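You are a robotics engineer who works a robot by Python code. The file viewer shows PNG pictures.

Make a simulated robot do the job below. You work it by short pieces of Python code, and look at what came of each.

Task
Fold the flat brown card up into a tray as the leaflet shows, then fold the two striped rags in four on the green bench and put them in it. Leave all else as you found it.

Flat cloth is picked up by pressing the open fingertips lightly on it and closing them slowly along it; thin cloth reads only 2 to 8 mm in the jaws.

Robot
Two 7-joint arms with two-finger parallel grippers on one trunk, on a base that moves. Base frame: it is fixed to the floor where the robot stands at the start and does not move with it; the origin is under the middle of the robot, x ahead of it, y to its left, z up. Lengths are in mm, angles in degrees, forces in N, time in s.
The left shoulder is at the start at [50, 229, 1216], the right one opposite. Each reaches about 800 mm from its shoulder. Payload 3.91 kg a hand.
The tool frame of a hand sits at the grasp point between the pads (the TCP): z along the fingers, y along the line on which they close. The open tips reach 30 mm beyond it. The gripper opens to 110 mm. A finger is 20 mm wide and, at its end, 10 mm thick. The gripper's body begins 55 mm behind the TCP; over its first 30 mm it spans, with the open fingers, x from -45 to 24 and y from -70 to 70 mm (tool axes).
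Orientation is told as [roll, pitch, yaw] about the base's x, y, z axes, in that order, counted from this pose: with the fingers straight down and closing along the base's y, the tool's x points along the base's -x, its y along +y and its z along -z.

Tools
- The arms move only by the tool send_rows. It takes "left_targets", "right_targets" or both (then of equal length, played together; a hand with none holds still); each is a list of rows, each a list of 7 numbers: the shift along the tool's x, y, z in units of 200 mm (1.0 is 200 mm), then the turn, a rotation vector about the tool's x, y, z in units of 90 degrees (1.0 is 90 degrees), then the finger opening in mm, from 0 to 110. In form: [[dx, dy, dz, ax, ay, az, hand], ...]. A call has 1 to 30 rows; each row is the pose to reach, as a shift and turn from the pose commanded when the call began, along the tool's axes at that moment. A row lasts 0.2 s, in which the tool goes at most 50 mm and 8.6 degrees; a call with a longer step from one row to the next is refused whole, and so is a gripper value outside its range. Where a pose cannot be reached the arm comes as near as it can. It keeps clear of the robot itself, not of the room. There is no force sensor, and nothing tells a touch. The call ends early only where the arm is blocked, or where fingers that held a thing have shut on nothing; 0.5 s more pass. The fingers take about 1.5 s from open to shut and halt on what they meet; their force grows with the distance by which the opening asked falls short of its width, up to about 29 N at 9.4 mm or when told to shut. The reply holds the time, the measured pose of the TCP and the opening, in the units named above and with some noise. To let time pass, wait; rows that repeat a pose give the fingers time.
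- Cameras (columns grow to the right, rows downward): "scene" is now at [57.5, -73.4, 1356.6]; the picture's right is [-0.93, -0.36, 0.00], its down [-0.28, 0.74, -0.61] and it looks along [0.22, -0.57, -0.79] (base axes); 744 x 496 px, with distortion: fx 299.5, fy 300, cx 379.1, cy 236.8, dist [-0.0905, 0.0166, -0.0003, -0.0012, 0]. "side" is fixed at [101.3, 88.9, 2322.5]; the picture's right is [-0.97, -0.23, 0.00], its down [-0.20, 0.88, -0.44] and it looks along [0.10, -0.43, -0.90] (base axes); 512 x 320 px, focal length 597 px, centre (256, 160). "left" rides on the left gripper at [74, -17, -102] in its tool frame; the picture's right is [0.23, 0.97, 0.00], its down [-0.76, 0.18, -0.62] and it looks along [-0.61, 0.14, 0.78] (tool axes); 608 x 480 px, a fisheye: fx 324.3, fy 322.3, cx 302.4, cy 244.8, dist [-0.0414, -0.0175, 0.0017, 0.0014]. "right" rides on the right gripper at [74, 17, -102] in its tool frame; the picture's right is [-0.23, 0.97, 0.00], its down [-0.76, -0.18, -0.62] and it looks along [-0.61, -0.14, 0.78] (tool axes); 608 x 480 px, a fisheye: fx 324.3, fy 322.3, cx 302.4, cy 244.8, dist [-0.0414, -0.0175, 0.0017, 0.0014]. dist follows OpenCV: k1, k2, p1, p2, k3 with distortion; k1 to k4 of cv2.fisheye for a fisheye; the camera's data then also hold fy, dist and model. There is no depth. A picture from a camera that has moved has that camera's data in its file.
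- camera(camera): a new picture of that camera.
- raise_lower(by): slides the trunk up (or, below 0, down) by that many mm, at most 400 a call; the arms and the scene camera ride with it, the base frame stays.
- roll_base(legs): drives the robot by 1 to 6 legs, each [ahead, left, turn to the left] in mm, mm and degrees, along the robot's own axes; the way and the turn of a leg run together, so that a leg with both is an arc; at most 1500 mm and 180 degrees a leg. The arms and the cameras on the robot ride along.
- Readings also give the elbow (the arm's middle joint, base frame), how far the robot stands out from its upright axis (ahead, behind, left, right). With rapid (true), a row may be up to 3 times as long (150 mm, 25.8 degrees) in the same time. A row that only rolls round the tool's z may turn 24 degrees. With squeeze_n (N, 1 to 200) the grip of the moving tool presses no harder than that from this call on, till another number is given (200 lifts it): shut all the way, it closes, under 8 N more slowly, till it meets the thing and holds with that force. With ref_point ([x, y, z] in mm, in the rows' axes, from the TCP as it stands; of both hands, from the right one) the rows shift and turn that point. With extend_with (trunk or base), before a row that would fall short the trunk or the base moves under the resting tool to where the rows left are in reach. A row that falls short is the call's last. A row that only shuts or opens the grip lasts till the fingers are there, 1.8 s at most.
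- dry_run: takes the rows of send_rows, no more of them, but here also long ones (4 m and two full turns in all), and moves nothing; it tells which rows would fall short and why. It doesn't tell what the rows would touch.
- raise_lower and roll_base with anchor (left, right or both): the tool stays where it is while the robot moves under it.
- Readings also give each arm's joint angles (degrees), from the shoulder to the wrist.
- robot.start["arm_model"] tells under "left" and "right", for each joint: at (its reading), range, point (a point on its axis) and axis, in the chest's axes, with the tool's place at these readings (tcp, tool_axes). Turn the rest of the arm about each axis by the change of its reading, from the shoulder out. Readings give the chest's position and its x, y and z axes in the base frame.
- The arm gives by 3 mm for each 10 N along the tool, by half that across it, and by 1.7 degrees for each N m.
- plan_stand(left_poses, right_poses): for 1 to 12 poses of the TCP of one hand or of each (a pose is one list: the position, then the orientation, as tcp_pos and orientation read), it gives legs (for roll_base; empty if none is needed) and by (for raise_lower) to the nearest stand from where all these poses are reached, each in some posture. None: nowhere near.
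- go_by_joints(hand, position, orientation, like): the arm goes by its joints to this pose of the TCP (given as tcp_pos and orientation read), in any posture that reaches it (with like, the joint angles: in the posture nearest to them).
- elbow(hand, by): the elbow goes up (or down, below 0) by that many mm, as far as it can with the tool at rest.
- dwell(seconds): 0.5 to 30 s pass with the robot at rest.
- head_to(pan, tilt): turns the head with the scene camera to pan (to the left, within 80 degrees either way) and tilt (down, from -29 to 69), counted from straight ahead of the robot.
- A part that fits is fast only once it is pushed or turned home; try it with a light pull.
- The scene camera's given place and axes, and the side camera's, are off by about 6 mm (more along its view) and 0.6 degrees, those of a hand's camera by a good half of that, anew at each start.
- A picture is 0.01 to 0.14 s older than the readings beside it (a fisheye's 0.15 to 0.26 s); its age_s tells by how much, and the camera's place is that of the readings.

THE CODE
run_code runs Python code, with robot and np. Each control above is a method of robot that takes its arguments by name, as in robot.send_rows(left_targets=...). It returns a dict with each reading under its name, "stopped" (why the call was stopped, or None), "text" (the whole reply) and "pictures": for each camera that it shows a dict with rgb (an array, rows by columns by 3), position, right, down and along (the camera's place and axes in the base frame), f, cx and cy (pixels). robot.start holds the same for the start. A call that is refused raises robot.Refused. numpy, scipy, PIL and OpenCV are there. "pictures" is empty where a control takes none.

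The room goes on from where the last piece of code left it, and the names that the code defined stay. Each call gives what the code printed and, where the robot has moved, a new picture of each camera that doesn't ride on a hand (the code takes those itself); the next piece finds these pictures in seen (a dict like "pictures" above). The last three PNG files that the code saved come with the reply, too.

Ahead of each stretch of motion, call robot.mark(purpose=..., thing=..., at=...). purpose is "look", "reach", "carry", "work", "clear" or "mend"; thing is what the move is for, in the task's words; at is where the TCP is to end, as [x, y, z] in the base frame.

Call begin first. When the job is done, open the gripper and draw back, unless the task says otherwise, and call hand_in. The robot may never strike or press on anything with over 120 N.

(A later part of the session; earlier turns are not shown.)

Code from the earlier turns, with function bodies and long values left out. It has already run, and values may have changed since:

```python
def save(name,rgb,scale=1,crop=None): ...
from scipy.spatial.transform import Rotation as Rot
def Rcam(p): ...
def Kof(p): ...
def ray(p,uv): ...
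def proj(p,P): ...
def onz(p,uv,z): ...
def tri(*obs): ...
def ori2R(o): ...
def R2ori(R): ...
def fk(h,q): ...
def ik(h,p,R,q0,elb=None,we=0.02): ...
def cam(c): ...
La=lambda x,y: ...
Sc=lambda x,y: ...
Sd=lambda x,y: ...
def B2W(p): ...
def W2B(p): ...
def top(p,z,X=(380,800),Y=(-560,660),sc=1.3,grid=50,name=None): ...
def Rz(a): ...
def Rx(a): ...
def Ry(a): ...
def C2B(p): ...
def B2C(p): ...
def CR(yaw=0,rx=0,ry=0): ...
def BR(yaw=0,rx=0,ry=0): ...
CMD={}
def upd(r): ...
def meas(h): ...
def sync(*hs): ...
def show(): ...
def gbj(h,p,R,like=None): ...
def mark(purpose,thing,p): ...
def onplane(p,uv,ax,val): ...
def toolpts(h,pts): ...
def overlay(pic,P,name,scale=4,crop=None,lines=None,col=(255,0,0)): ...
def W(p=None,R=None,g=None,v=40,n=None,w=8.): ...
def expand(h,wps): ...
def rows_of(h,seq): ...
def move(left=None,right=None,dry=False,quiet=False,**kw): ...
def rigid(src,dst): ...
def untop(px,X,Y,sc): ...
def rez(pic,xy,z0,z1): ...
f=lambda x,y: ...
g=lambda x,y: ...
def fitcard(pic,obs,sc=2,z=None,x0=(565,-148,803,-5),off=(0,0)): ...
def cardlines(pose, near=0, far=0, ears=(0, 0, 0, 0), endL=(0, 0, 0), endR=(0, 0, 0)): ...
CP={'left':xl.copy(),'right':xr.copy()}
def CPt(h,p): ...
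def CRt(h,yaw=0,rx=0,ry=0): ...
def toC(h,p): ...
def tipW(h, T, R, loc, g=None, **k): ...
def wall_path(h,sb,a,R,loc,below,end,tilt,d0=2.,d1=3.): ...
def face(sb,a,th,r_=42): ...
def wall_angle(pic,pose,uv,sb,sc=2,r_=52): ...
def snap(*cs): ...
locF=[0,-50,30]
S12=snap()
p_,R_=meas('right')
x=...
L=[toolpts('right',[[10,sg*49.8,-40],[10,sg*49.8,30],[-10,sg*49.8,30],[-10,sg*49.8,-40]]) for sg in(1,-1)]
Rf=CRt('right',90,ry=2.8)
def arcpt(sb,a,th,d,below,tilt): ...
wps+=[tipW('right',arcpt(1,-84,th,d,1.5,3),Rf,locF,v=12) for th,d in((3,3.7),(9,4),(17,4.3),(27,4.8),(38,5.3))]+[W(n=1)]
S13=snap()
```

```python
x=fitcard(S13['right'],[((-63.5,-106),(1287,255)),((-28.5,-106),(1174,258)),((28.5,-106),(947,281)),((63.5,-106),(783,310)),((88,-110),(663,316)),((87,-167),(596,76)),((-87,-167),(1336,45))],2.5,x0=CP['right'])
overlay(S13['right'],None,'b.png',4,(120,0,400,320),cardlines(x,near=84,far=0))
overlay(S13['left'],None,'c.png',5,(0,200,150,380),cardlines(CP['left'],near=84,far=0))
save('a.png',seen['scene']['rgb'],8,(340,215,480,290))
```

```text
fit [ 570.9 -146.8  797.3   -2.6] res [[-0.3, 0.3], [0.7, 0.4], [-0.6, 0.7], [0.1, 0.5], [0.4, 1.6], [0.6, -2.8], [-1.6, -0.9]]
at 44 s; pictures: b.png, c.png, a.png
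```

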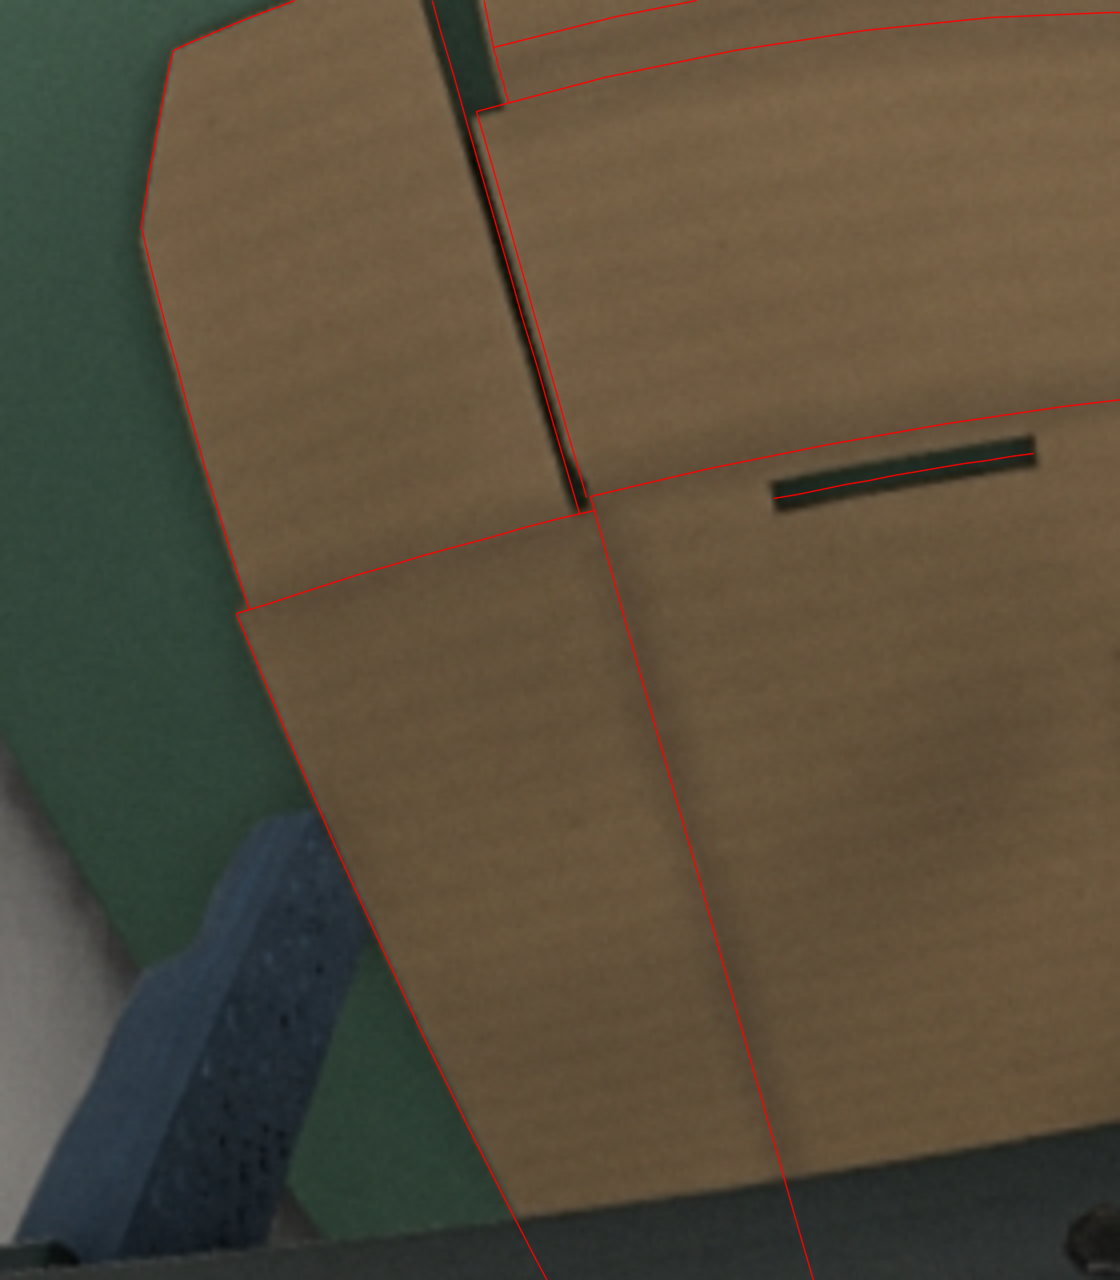

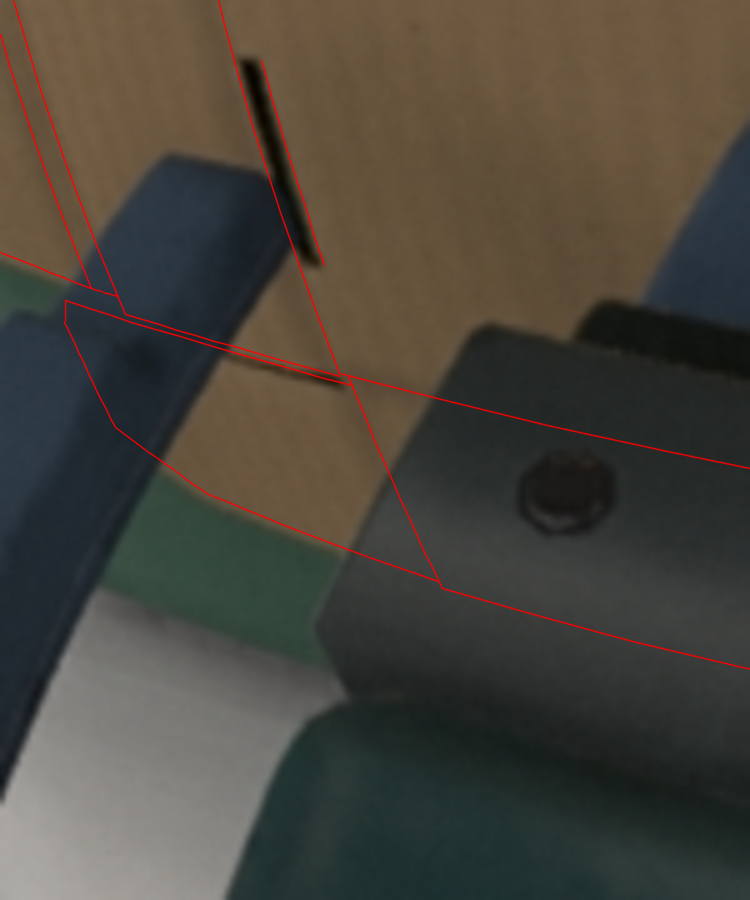

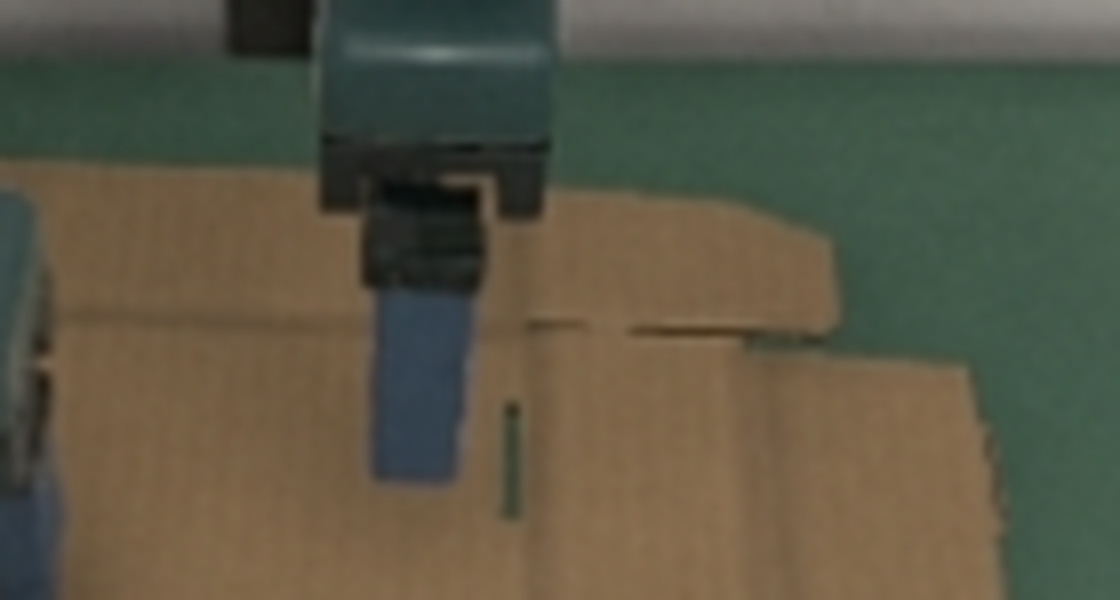

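```python
CP['right']=np.array([570.6,-146.6,800.8,-2.3])
Rf=CRt('right',90,ry=2.0); locF=[0,-55,30]
mark("mend","flat brown card: far long wall",CPt('right',[78,-68,29]))
r=move(right=[tipW('right',[143,-70,12],Rf,locF,110,v=20),tipW('right',[143,-68,-5.5],Rf,locF,v=7),tipW('right',[131,-68,-5.5],Rf,locF,v=4),W(n=1)])
S14=snap()
p_,R_=meas('right'); print('tip',toC('right',p_+R_@np.array(locF)))
overlay(S14['right'],None,'b.png',4,(120,0,500,320),cardlines(CP['right']-[0,0,4.,0],near=84))
```

```text
l B [573.6 -94.5 837.7] err [ 1.8 -1.5 13.2] rot [-0.4 -0.4 -0.2] ori [-0.4 -0.4 -5.5] g 79.8 elb [ 441.  177. 1009.] q [ 58.  34. -73. 106.  64. -94.  62.]
r B [ 649.8 -218.7  829.9] err [ 5.  -1.1  2.7] rot [ 0.2 -0.6 -0.4] ori [ 1.4 -0.2 87.3] g 110.0 elb [ 497. -474. 1035.] q [ 68.  10. -81.  73.  70. -89. -26.]
t 46.3 stopped None chest [ 157.9 -208.5 1146.3]
tip [136.3 -69.2  -2.2]
at 46 s; pictures: scene, side, b.png
```

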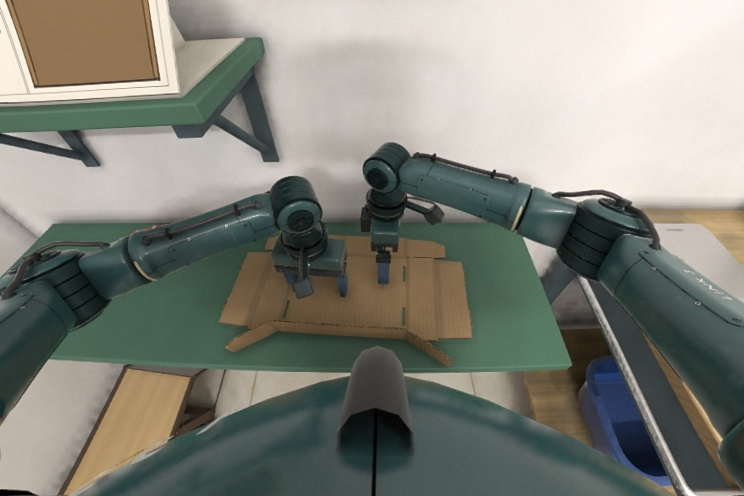

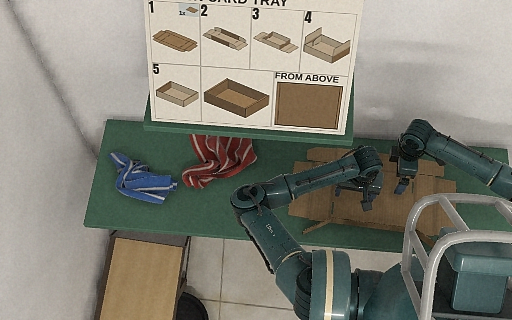

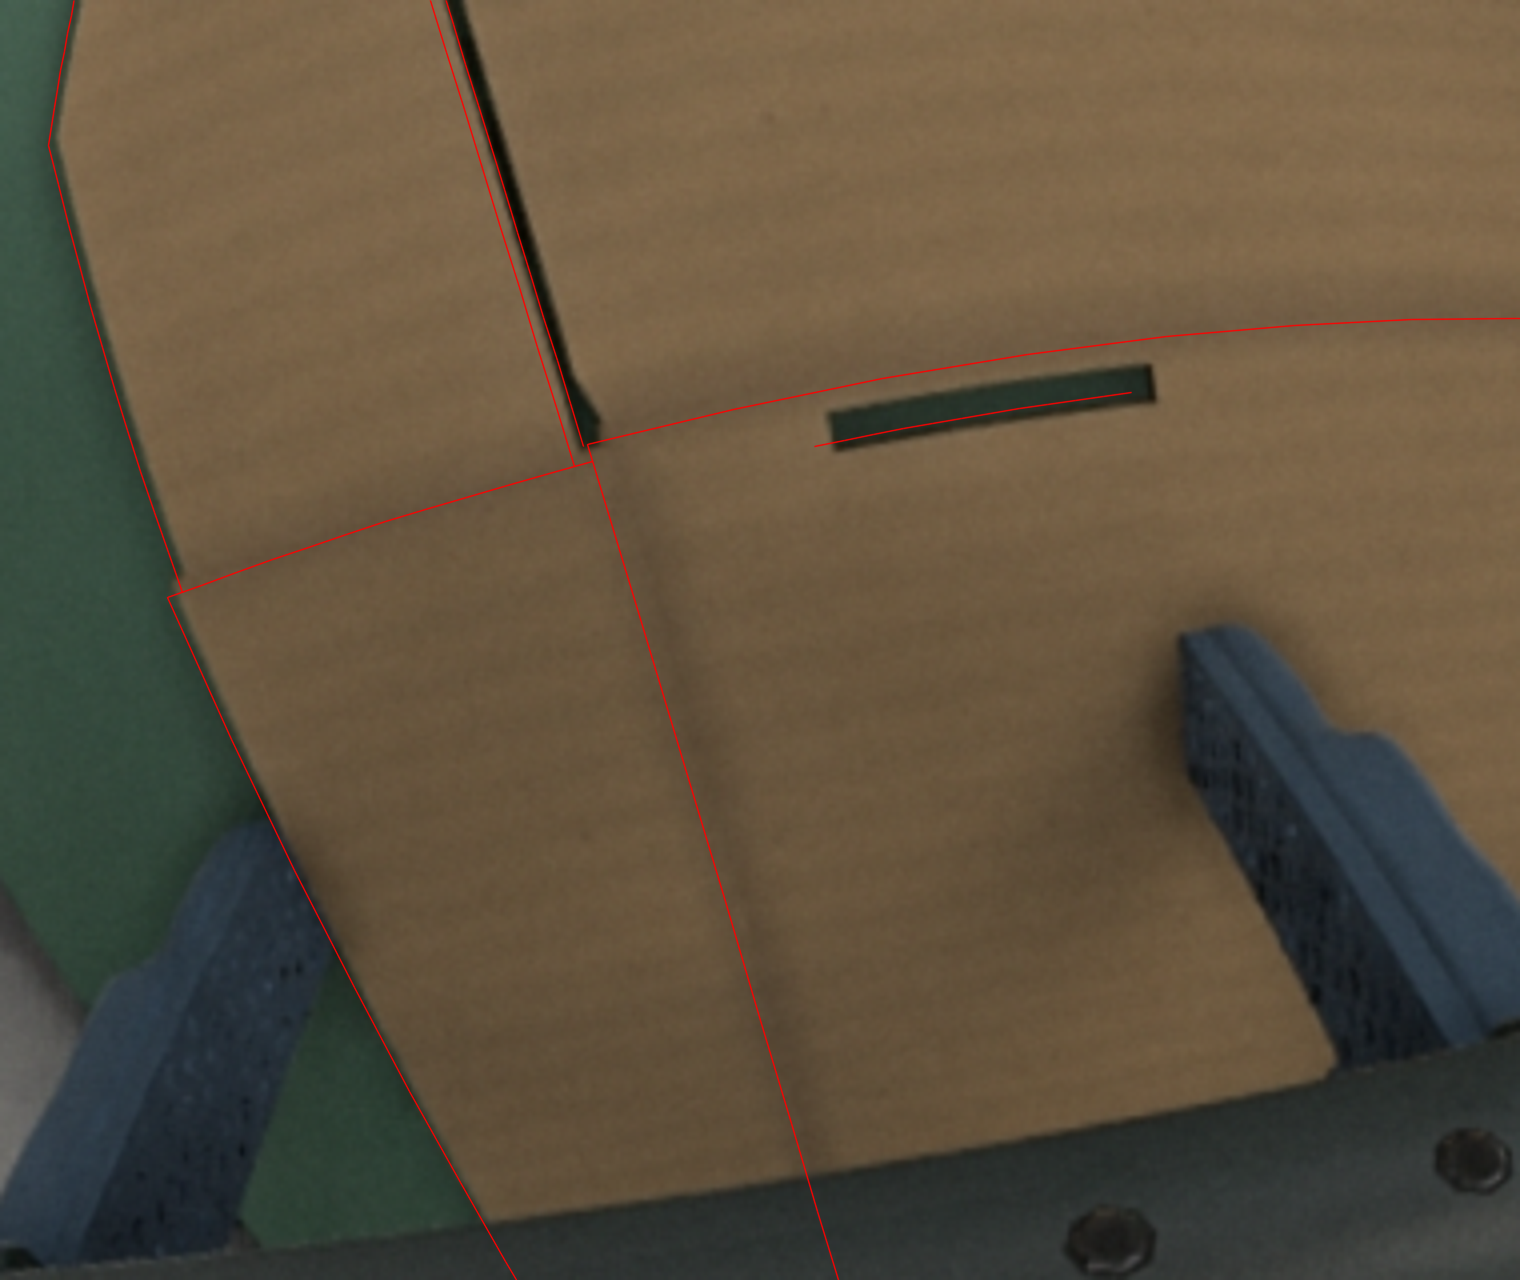

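```python
def arc2(sb,a,th,r_=50,off=5.5,z0=-2.5):
    t=np.radians(th); return np.array([sb*(86.5+r_*np.cos(t)-off),a,z0+r_*np.sin(t)])
mark("work","flat brown card: far long wall",CPt('right',[10,-68,65]))
r=move(right=[tipW('right',arc2(1,-68,th),Rf,locF,v=14) for th in(4,13,25,38)]+[W(n=1)])
S15=snap()
p_,R_=meas('right'); print('tip',toC('right',p_+R_@np.array(locF)))
overlay(S15['right'],None,'b.png',2.5,None,cardlines(CP['right']-[0,0,4.,0],near=84,far=38))
```

```text
l B [572.6 -94.7 837.4] err [ 0.9 -1.8 12.9] rot [-0.4 -0.4 -0.6] ori [-0.4 -0.4 -5.9] g 79.6 elb [ 441.  177. 1009.] q [ 58.  34. -73. 106.  64. -94.  62.]
r B [ 634.4 -217.5  861.4] err [ 0.1 -0.3  0.4] rot [ 0.2 -0.1 -0.1] ori [ 1.9 -0.2 87.6] g 110.0 elb [ 498. -482. 1045.] q [ 70.  12. -79.  79.  72. -93. -22.]
t 47.6 stopped None chest [ 157.3 -208.6 1146.3]
tip [120.5 -68.3  28.8]
at 48 s; pictures: scene, side, b.png
```

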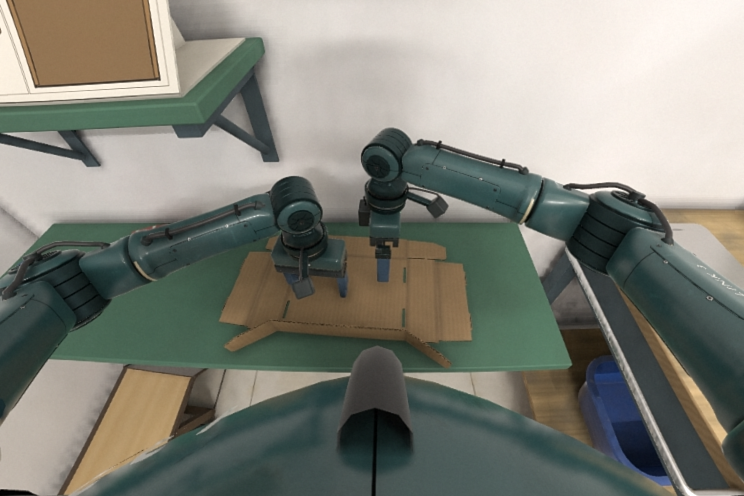

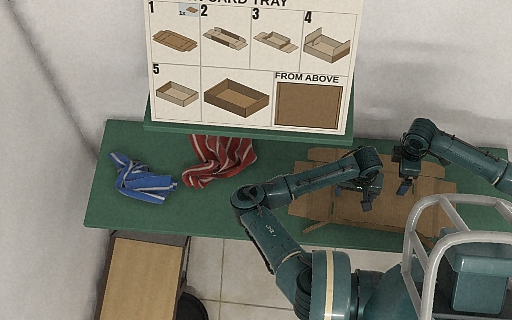

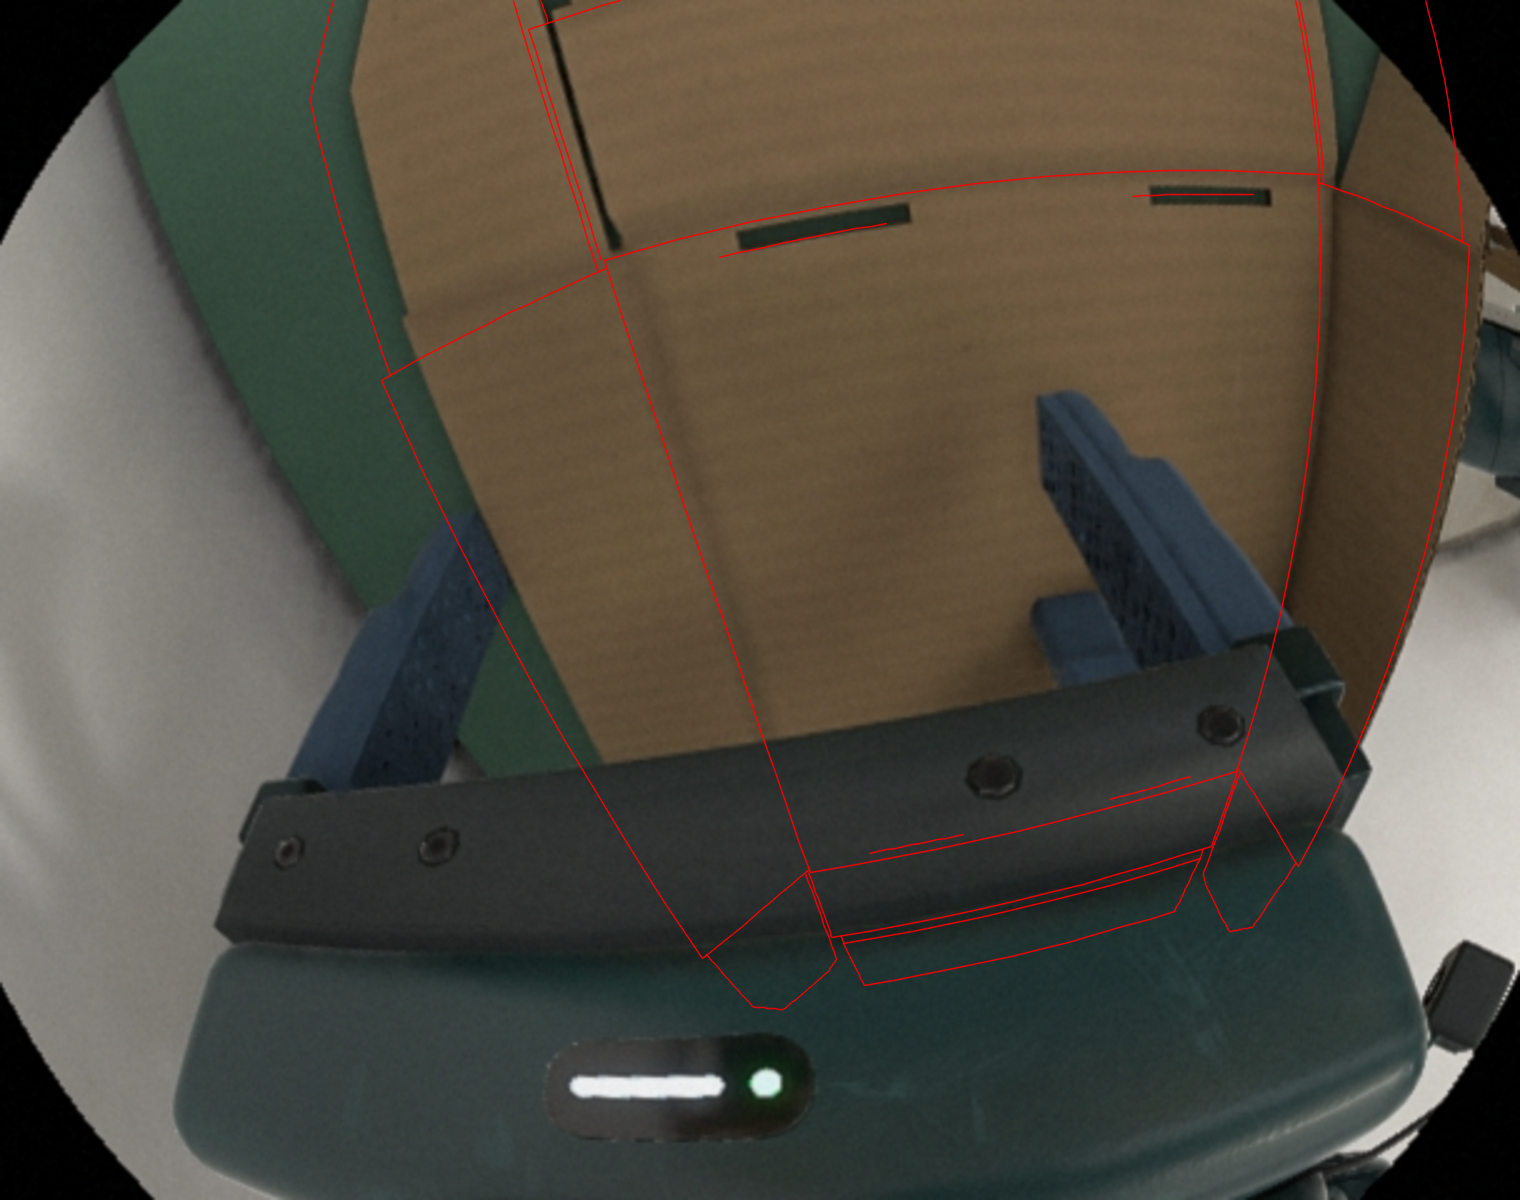

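```python
x=fitcard(S15['right'],[((-63.5,-106),(1271,198)),((-28.5,-106),(1150,195)),((28.5,-106),(910,213)),((63.5,-106),(738,242)),((88,-110),(616,248))],2.5,x0=CP['right'],z=797.2)
overlay(S15['right'],None,'b.png',4,(120,0,400,320),cardlines(x,near=84,far=0))
save('a.png',S15['right']['rgb'],5,(380,120,608,380))
save('c.png',S15['left']['rgb'],2)
```

```text
fit [ 568.8 -147.4  794.    -4. ] res [[-0.9, 0.1], [0.4, 0.2], [-1.0, -0.2], [0.5, -0.7], [0.7, 0.5]]
at 48 s; pictures: b.png, a.png, c.png
```

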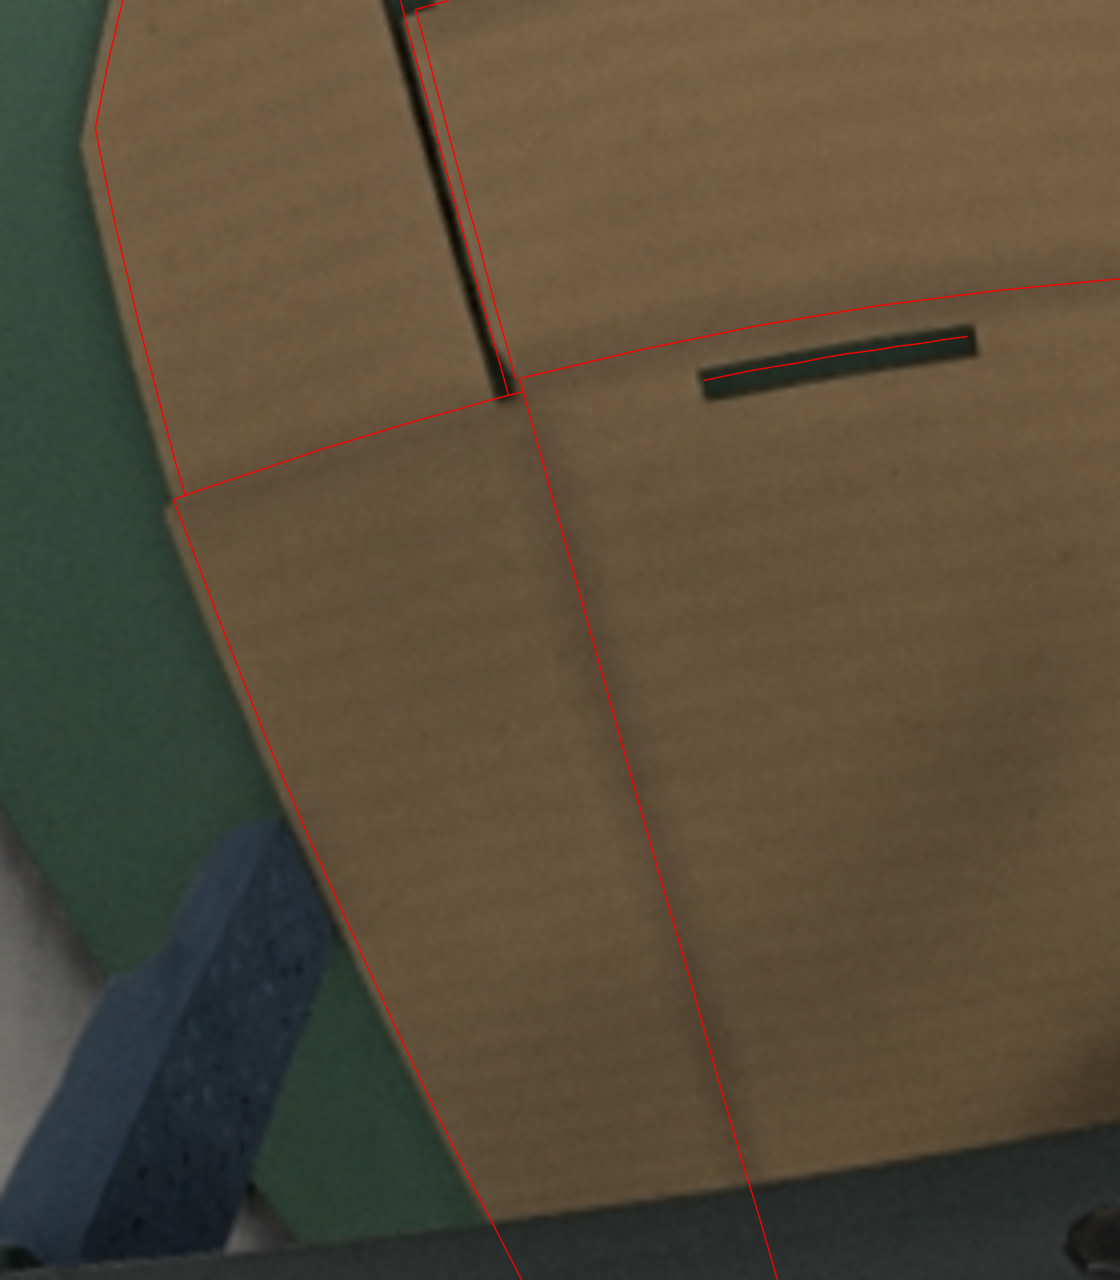

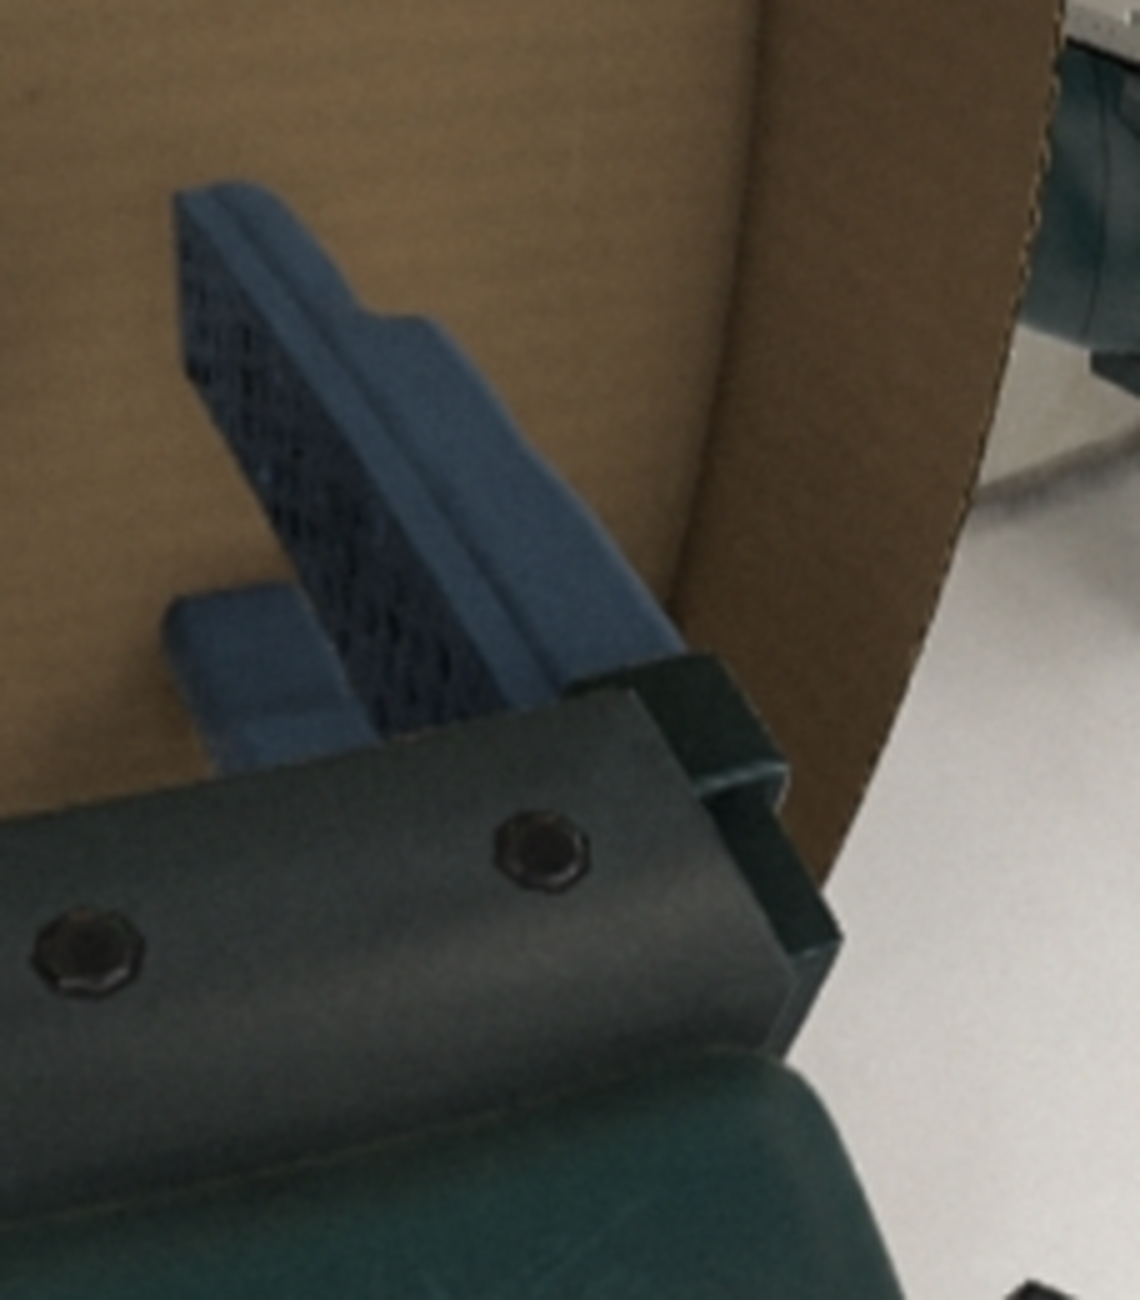

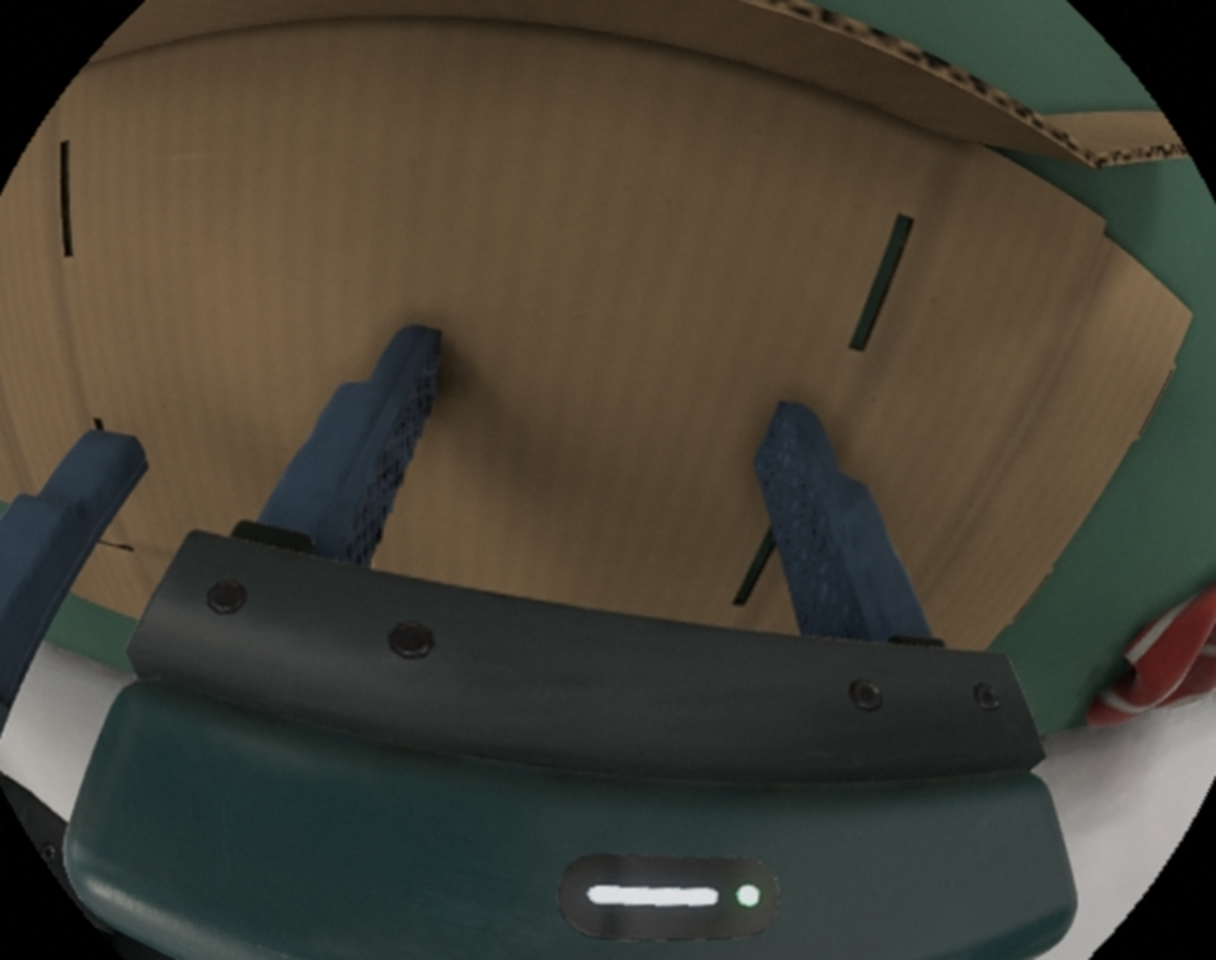

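```python
xl=fitcard(S15['left'],[((-63.5,106),(904,217)),((-28.5,106),(857,349)),((63.5,106),(739,603)),((-63.5,-106),(64,142)),((-28.5,-106),(68,256)),((88,-110),(132,549))],2)
CP['left']=xl.copy(); CP['left'][2]=807.5
Rp=CRt('left',-90); pp=CPt('left',[-88,0,38])
mark("mend","flat brown card: take it by the standing wall to turn it",pp)
pl=CMD['left'][0]
r=move(left=[W(pl+[0,0,22],n=1),W(CPt('left',[-5,40,92]),CRt('left',-18),44,v=30),W(CPt('left',[-88,0,92]),Rp,n=9),W(CPt('left',[-89,0,38]),v=22),W(n=1)],
       right=[W([625,-235,897],BR(88),70,v=35),W([560,-380,900],v=45),W([470,-450,900],BR(90,ry=-6),v=40)])
S16=snap()
overlay(S16['left'],None,'b.png',2,None,cardlines(CP['left'],near=84,ears=(-35,-35,0,0)))
```

```text
fit [ 572.5 -146.9  808.7   -3.6] res [[0.6, -0.8], [-0.7, -0.5], [-0.9, 1.9], [0.4, -0.2], [0.5, -0.4], [0.8, 0.7]]
l B [ 484.7 -142.   845.5] err [ 1.1 -0.7  0. ] rot [ 0.1 -0.1  0.3] ori [  0.1   0.1 -93.3] g 43.7 elb [ 459.  157. 1021.] q [ 63.  30. -85. 120.  65. -94.  -5.]
r B [ 470.1 -450.3  899.9] err [ 0.1 -0.3 -0.1] rot [ 0.1 -0.  -0.1] ori [-6.  -0.1 89.9] g 69.9 elb [ 320. -722. 1092.] q [ 62.  70. -74. 139.  70. -88. -22.]
t 51.6 stopped None chest [ 158.9 -208.3 1146.2]
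at 52 s; pictures: scene, side, b.png
```

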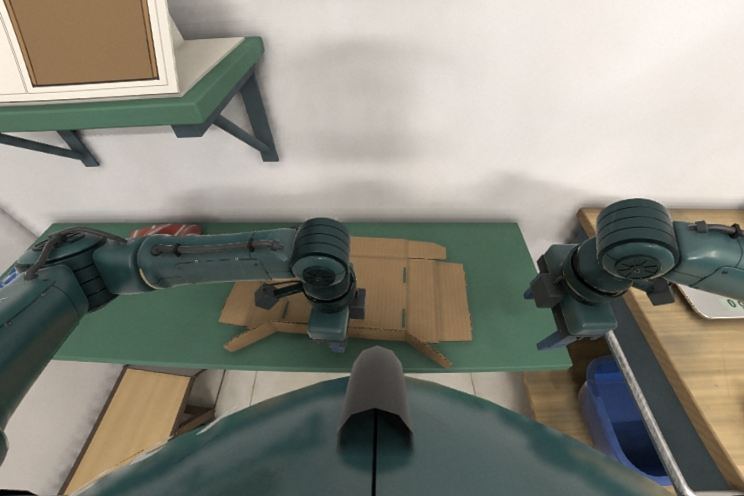

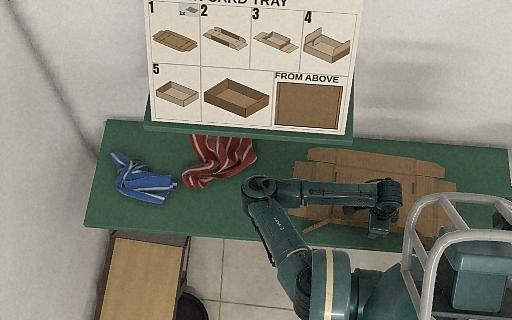

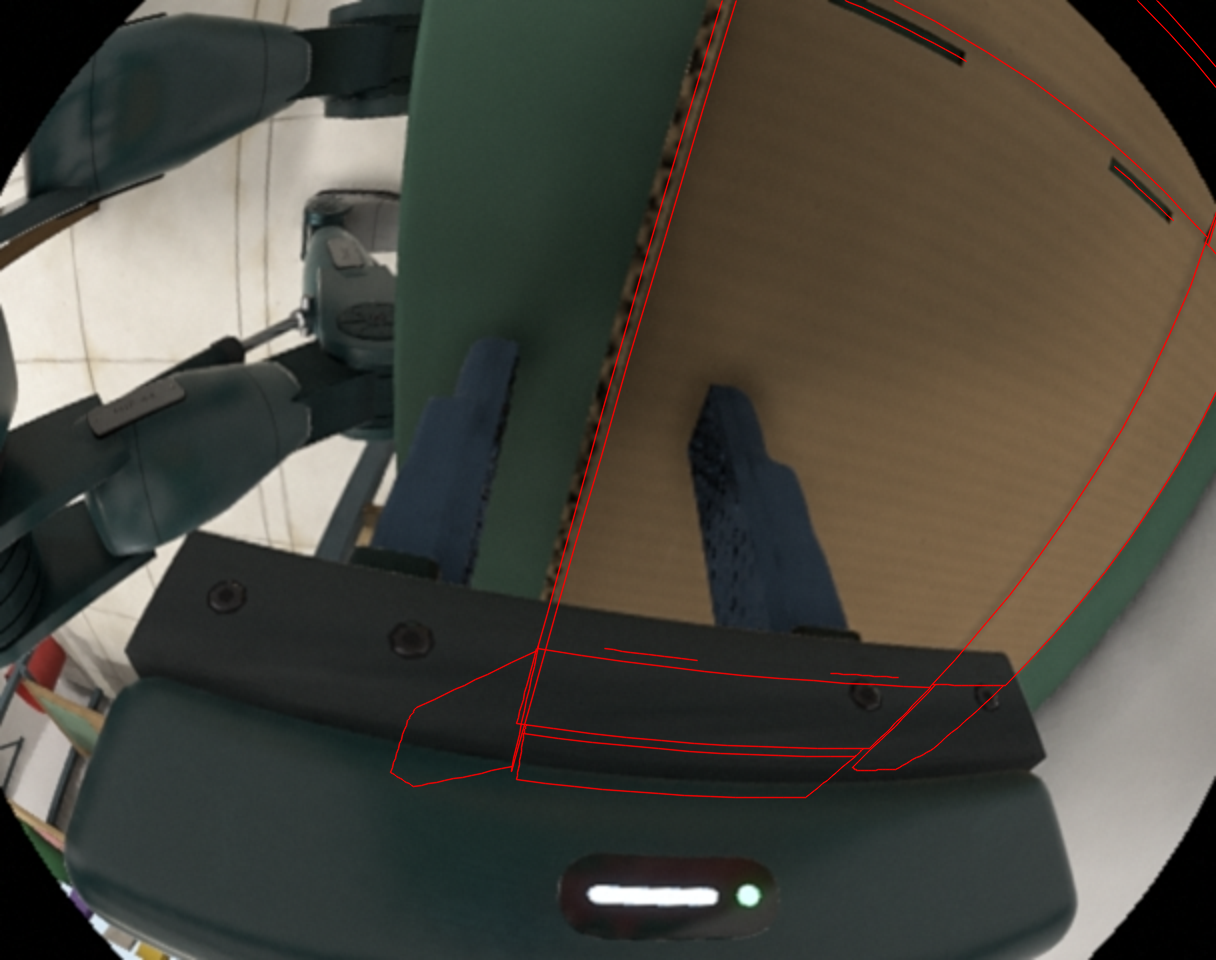

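```python
r=move(left=[W(CPt('left',[-88,0,38]),g=0,n=1)])
mark("carry","flat brown card",[415,-170,845])
r=upd(robot.roll_base(legs=[[-70,-28,0]])); sync(); show(); print(r['robot x, y, heading'])
S17=snap('left','scene')
pL,RL=CMD['left']; c0=pL+Rz(R2ori(RL)[2]+90)@np.array([88,0,0]); print(c0)
def rotpath(c1,y1,n=24):
    y0=R2ori(RL)[2]+90; out=[]
    for i in range(1,n+1):
        s_=i/n; s_=s_-0.25*np.sin(2*np.pi*s_)/(2*np.pi); y=y0+(y1-y0)*s_; c=c0+(np.array([*c1,845.5])-c0)*min(1,s_*1.5)
        out.append(W(c-Rz(y)@np.array([88,0,0]),BR(y-90),w=8.5,v=45))
    return out
rp=rotpath([496,-235],180,28)
r=move(left=rp,dry=True)
```

```text
l B [ 485.9 -142.1  845.8] err [ 1.3 -0.7  0.3] rot [ 0.1 -0.2  0.3] ori [  0.2   0.1 -93.3] g 2.6 elb [ 460.  157. 1021.] q [ 63.  30. -85. 120.  66. -94.  -5.]
r B [ 470.2 -450.2  899.8] err [ 0.2 -0.2 -0.2] rot [ 0.1  0.1 -0.1] ori [-5.9 -0.1 89.9] g 69.9 elb [ 320. -722. 1092.] q [ 62.  70. -74. 139.  70. -88. -22.]
t 52.4 stopped None chest [ 158.9 -208.2 1146.2]
l B [ 412.4 -168.8  845.6] err [0. 0. 0.] rot [0. 0. 0.] ori [  0.2   0.1 -93.2] g 2.1 elb [ 386.  130. 1021.] q [ 63.  30. -85. 120.  65. -94.  -5.]
r B [ 398.  -477.4  900.1] err [0. 0. 0.] rot [0. 0. 0.] ori [-6.  -0.1 90. ] g 69.9 elb [ 250. -749. 1092.] q [ 62.  70. -74. 139.  70. -88. -22.]
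t 53.7 stopped None chest [  86.5 -235.6 1146. ]
[-217.7, -119.8, -81.8]
[ 500.3 -173.7  845.6]
28 rows; left hand would fall short: row 28 (row 28: joint 7 at its end (1 is at the shoulder); short by 0.0 mm and 32.0 degrees; another posture of the arm reaches the last pose; with extend_with the robot looks for a place from which the rows are in reach)
at 54 s; pictures: scene, side
```

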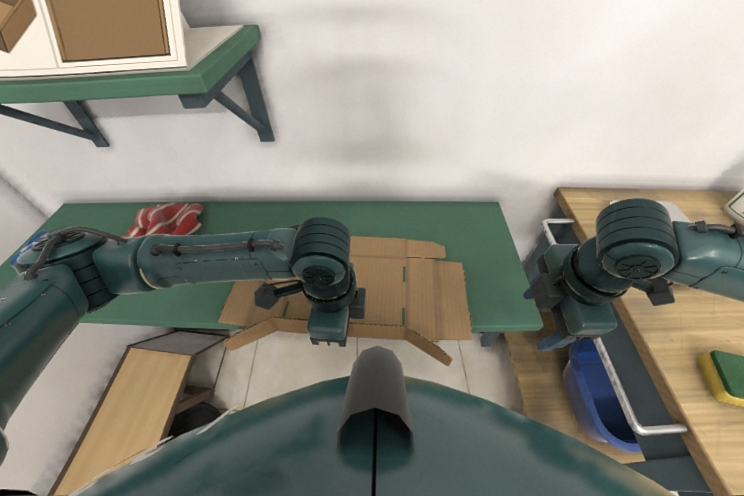

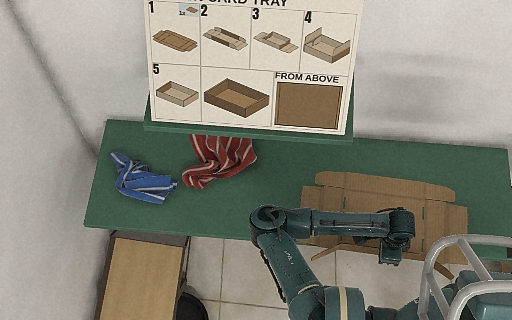

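```python
def rows_of(h,seq):
    p0,R=CMD[h]; out=[]; prev=np.zeros(3)
    for p,RR,g in seq:
        rv=Rot.from_matrix(R.T@RR).as_rotvec(degrees=True); n=np.linalg.norm(rv)
        if n>90:
            alt=rv*(n-360)/n
            if np.linalg.norm(alt-prev)<np.linalg.norm(rv-prev): rv=alt
        prev=rv; out.append([*map(float,R.T@(p-p0)/200),*map(float,rv/90),float(g)])
    return out
r=move(left=rp,dry=True)
```

```text
28 rows; every row is in reach
at 54 s; pictures: scene, side
```

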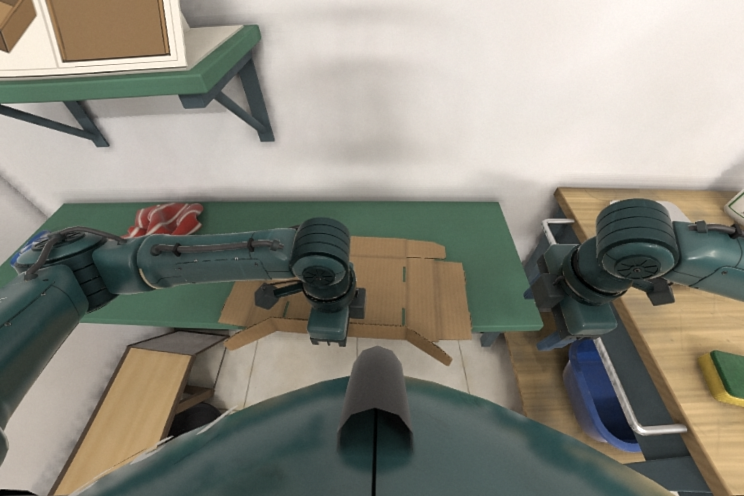

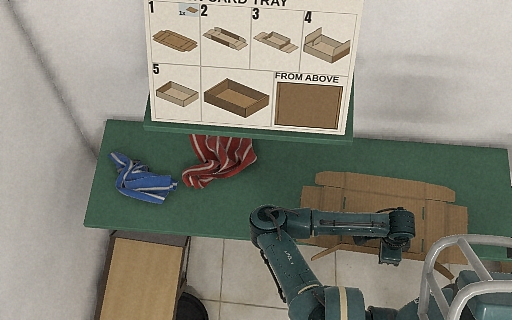

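```python
mark("carry","flat brown card",[584,-235,845])
r=move(left=rp+[W(n=1)])
S18=snap('left','right','scene')
CP['left']=np.array([496,-235,807.5,0.])
overlay(S18['left'],None,'b.png',2,None,cardlines(CP['left'],far=90,ears=(0,0,-35,-35)))
overlay(S18['right'],None,'a.png',2,None,cardlines(CP['left']-[0,0,11,0],far=90,ears=(0,0,-35,-35)))
```

```text
l B [ 583.9 -235.2  847.1] err [-0.1 -0.2  1.6] rot [-0.8  0.2 -0.2] ori [ 0.2  0.8 89.8] g 2.1 elb [394. -10. 972.] q [  54.    2.  -54.   73.   44. -105.  142.]
r B [ 397.6 -477.4  900.3] err [-0.4  0.1  0.2] rot [0. 0. 0.] ori [-6.  -0.1 90. ] g 69.9 elb [ 249. -749. 1092.] q [ 62.  70. -74. 139.  70. -88. -22.]
t 59.6 stopped None chest [  85.8 -235.5 1146.6]
at 60 s; pictures: scene, side, b.png, a.png
```

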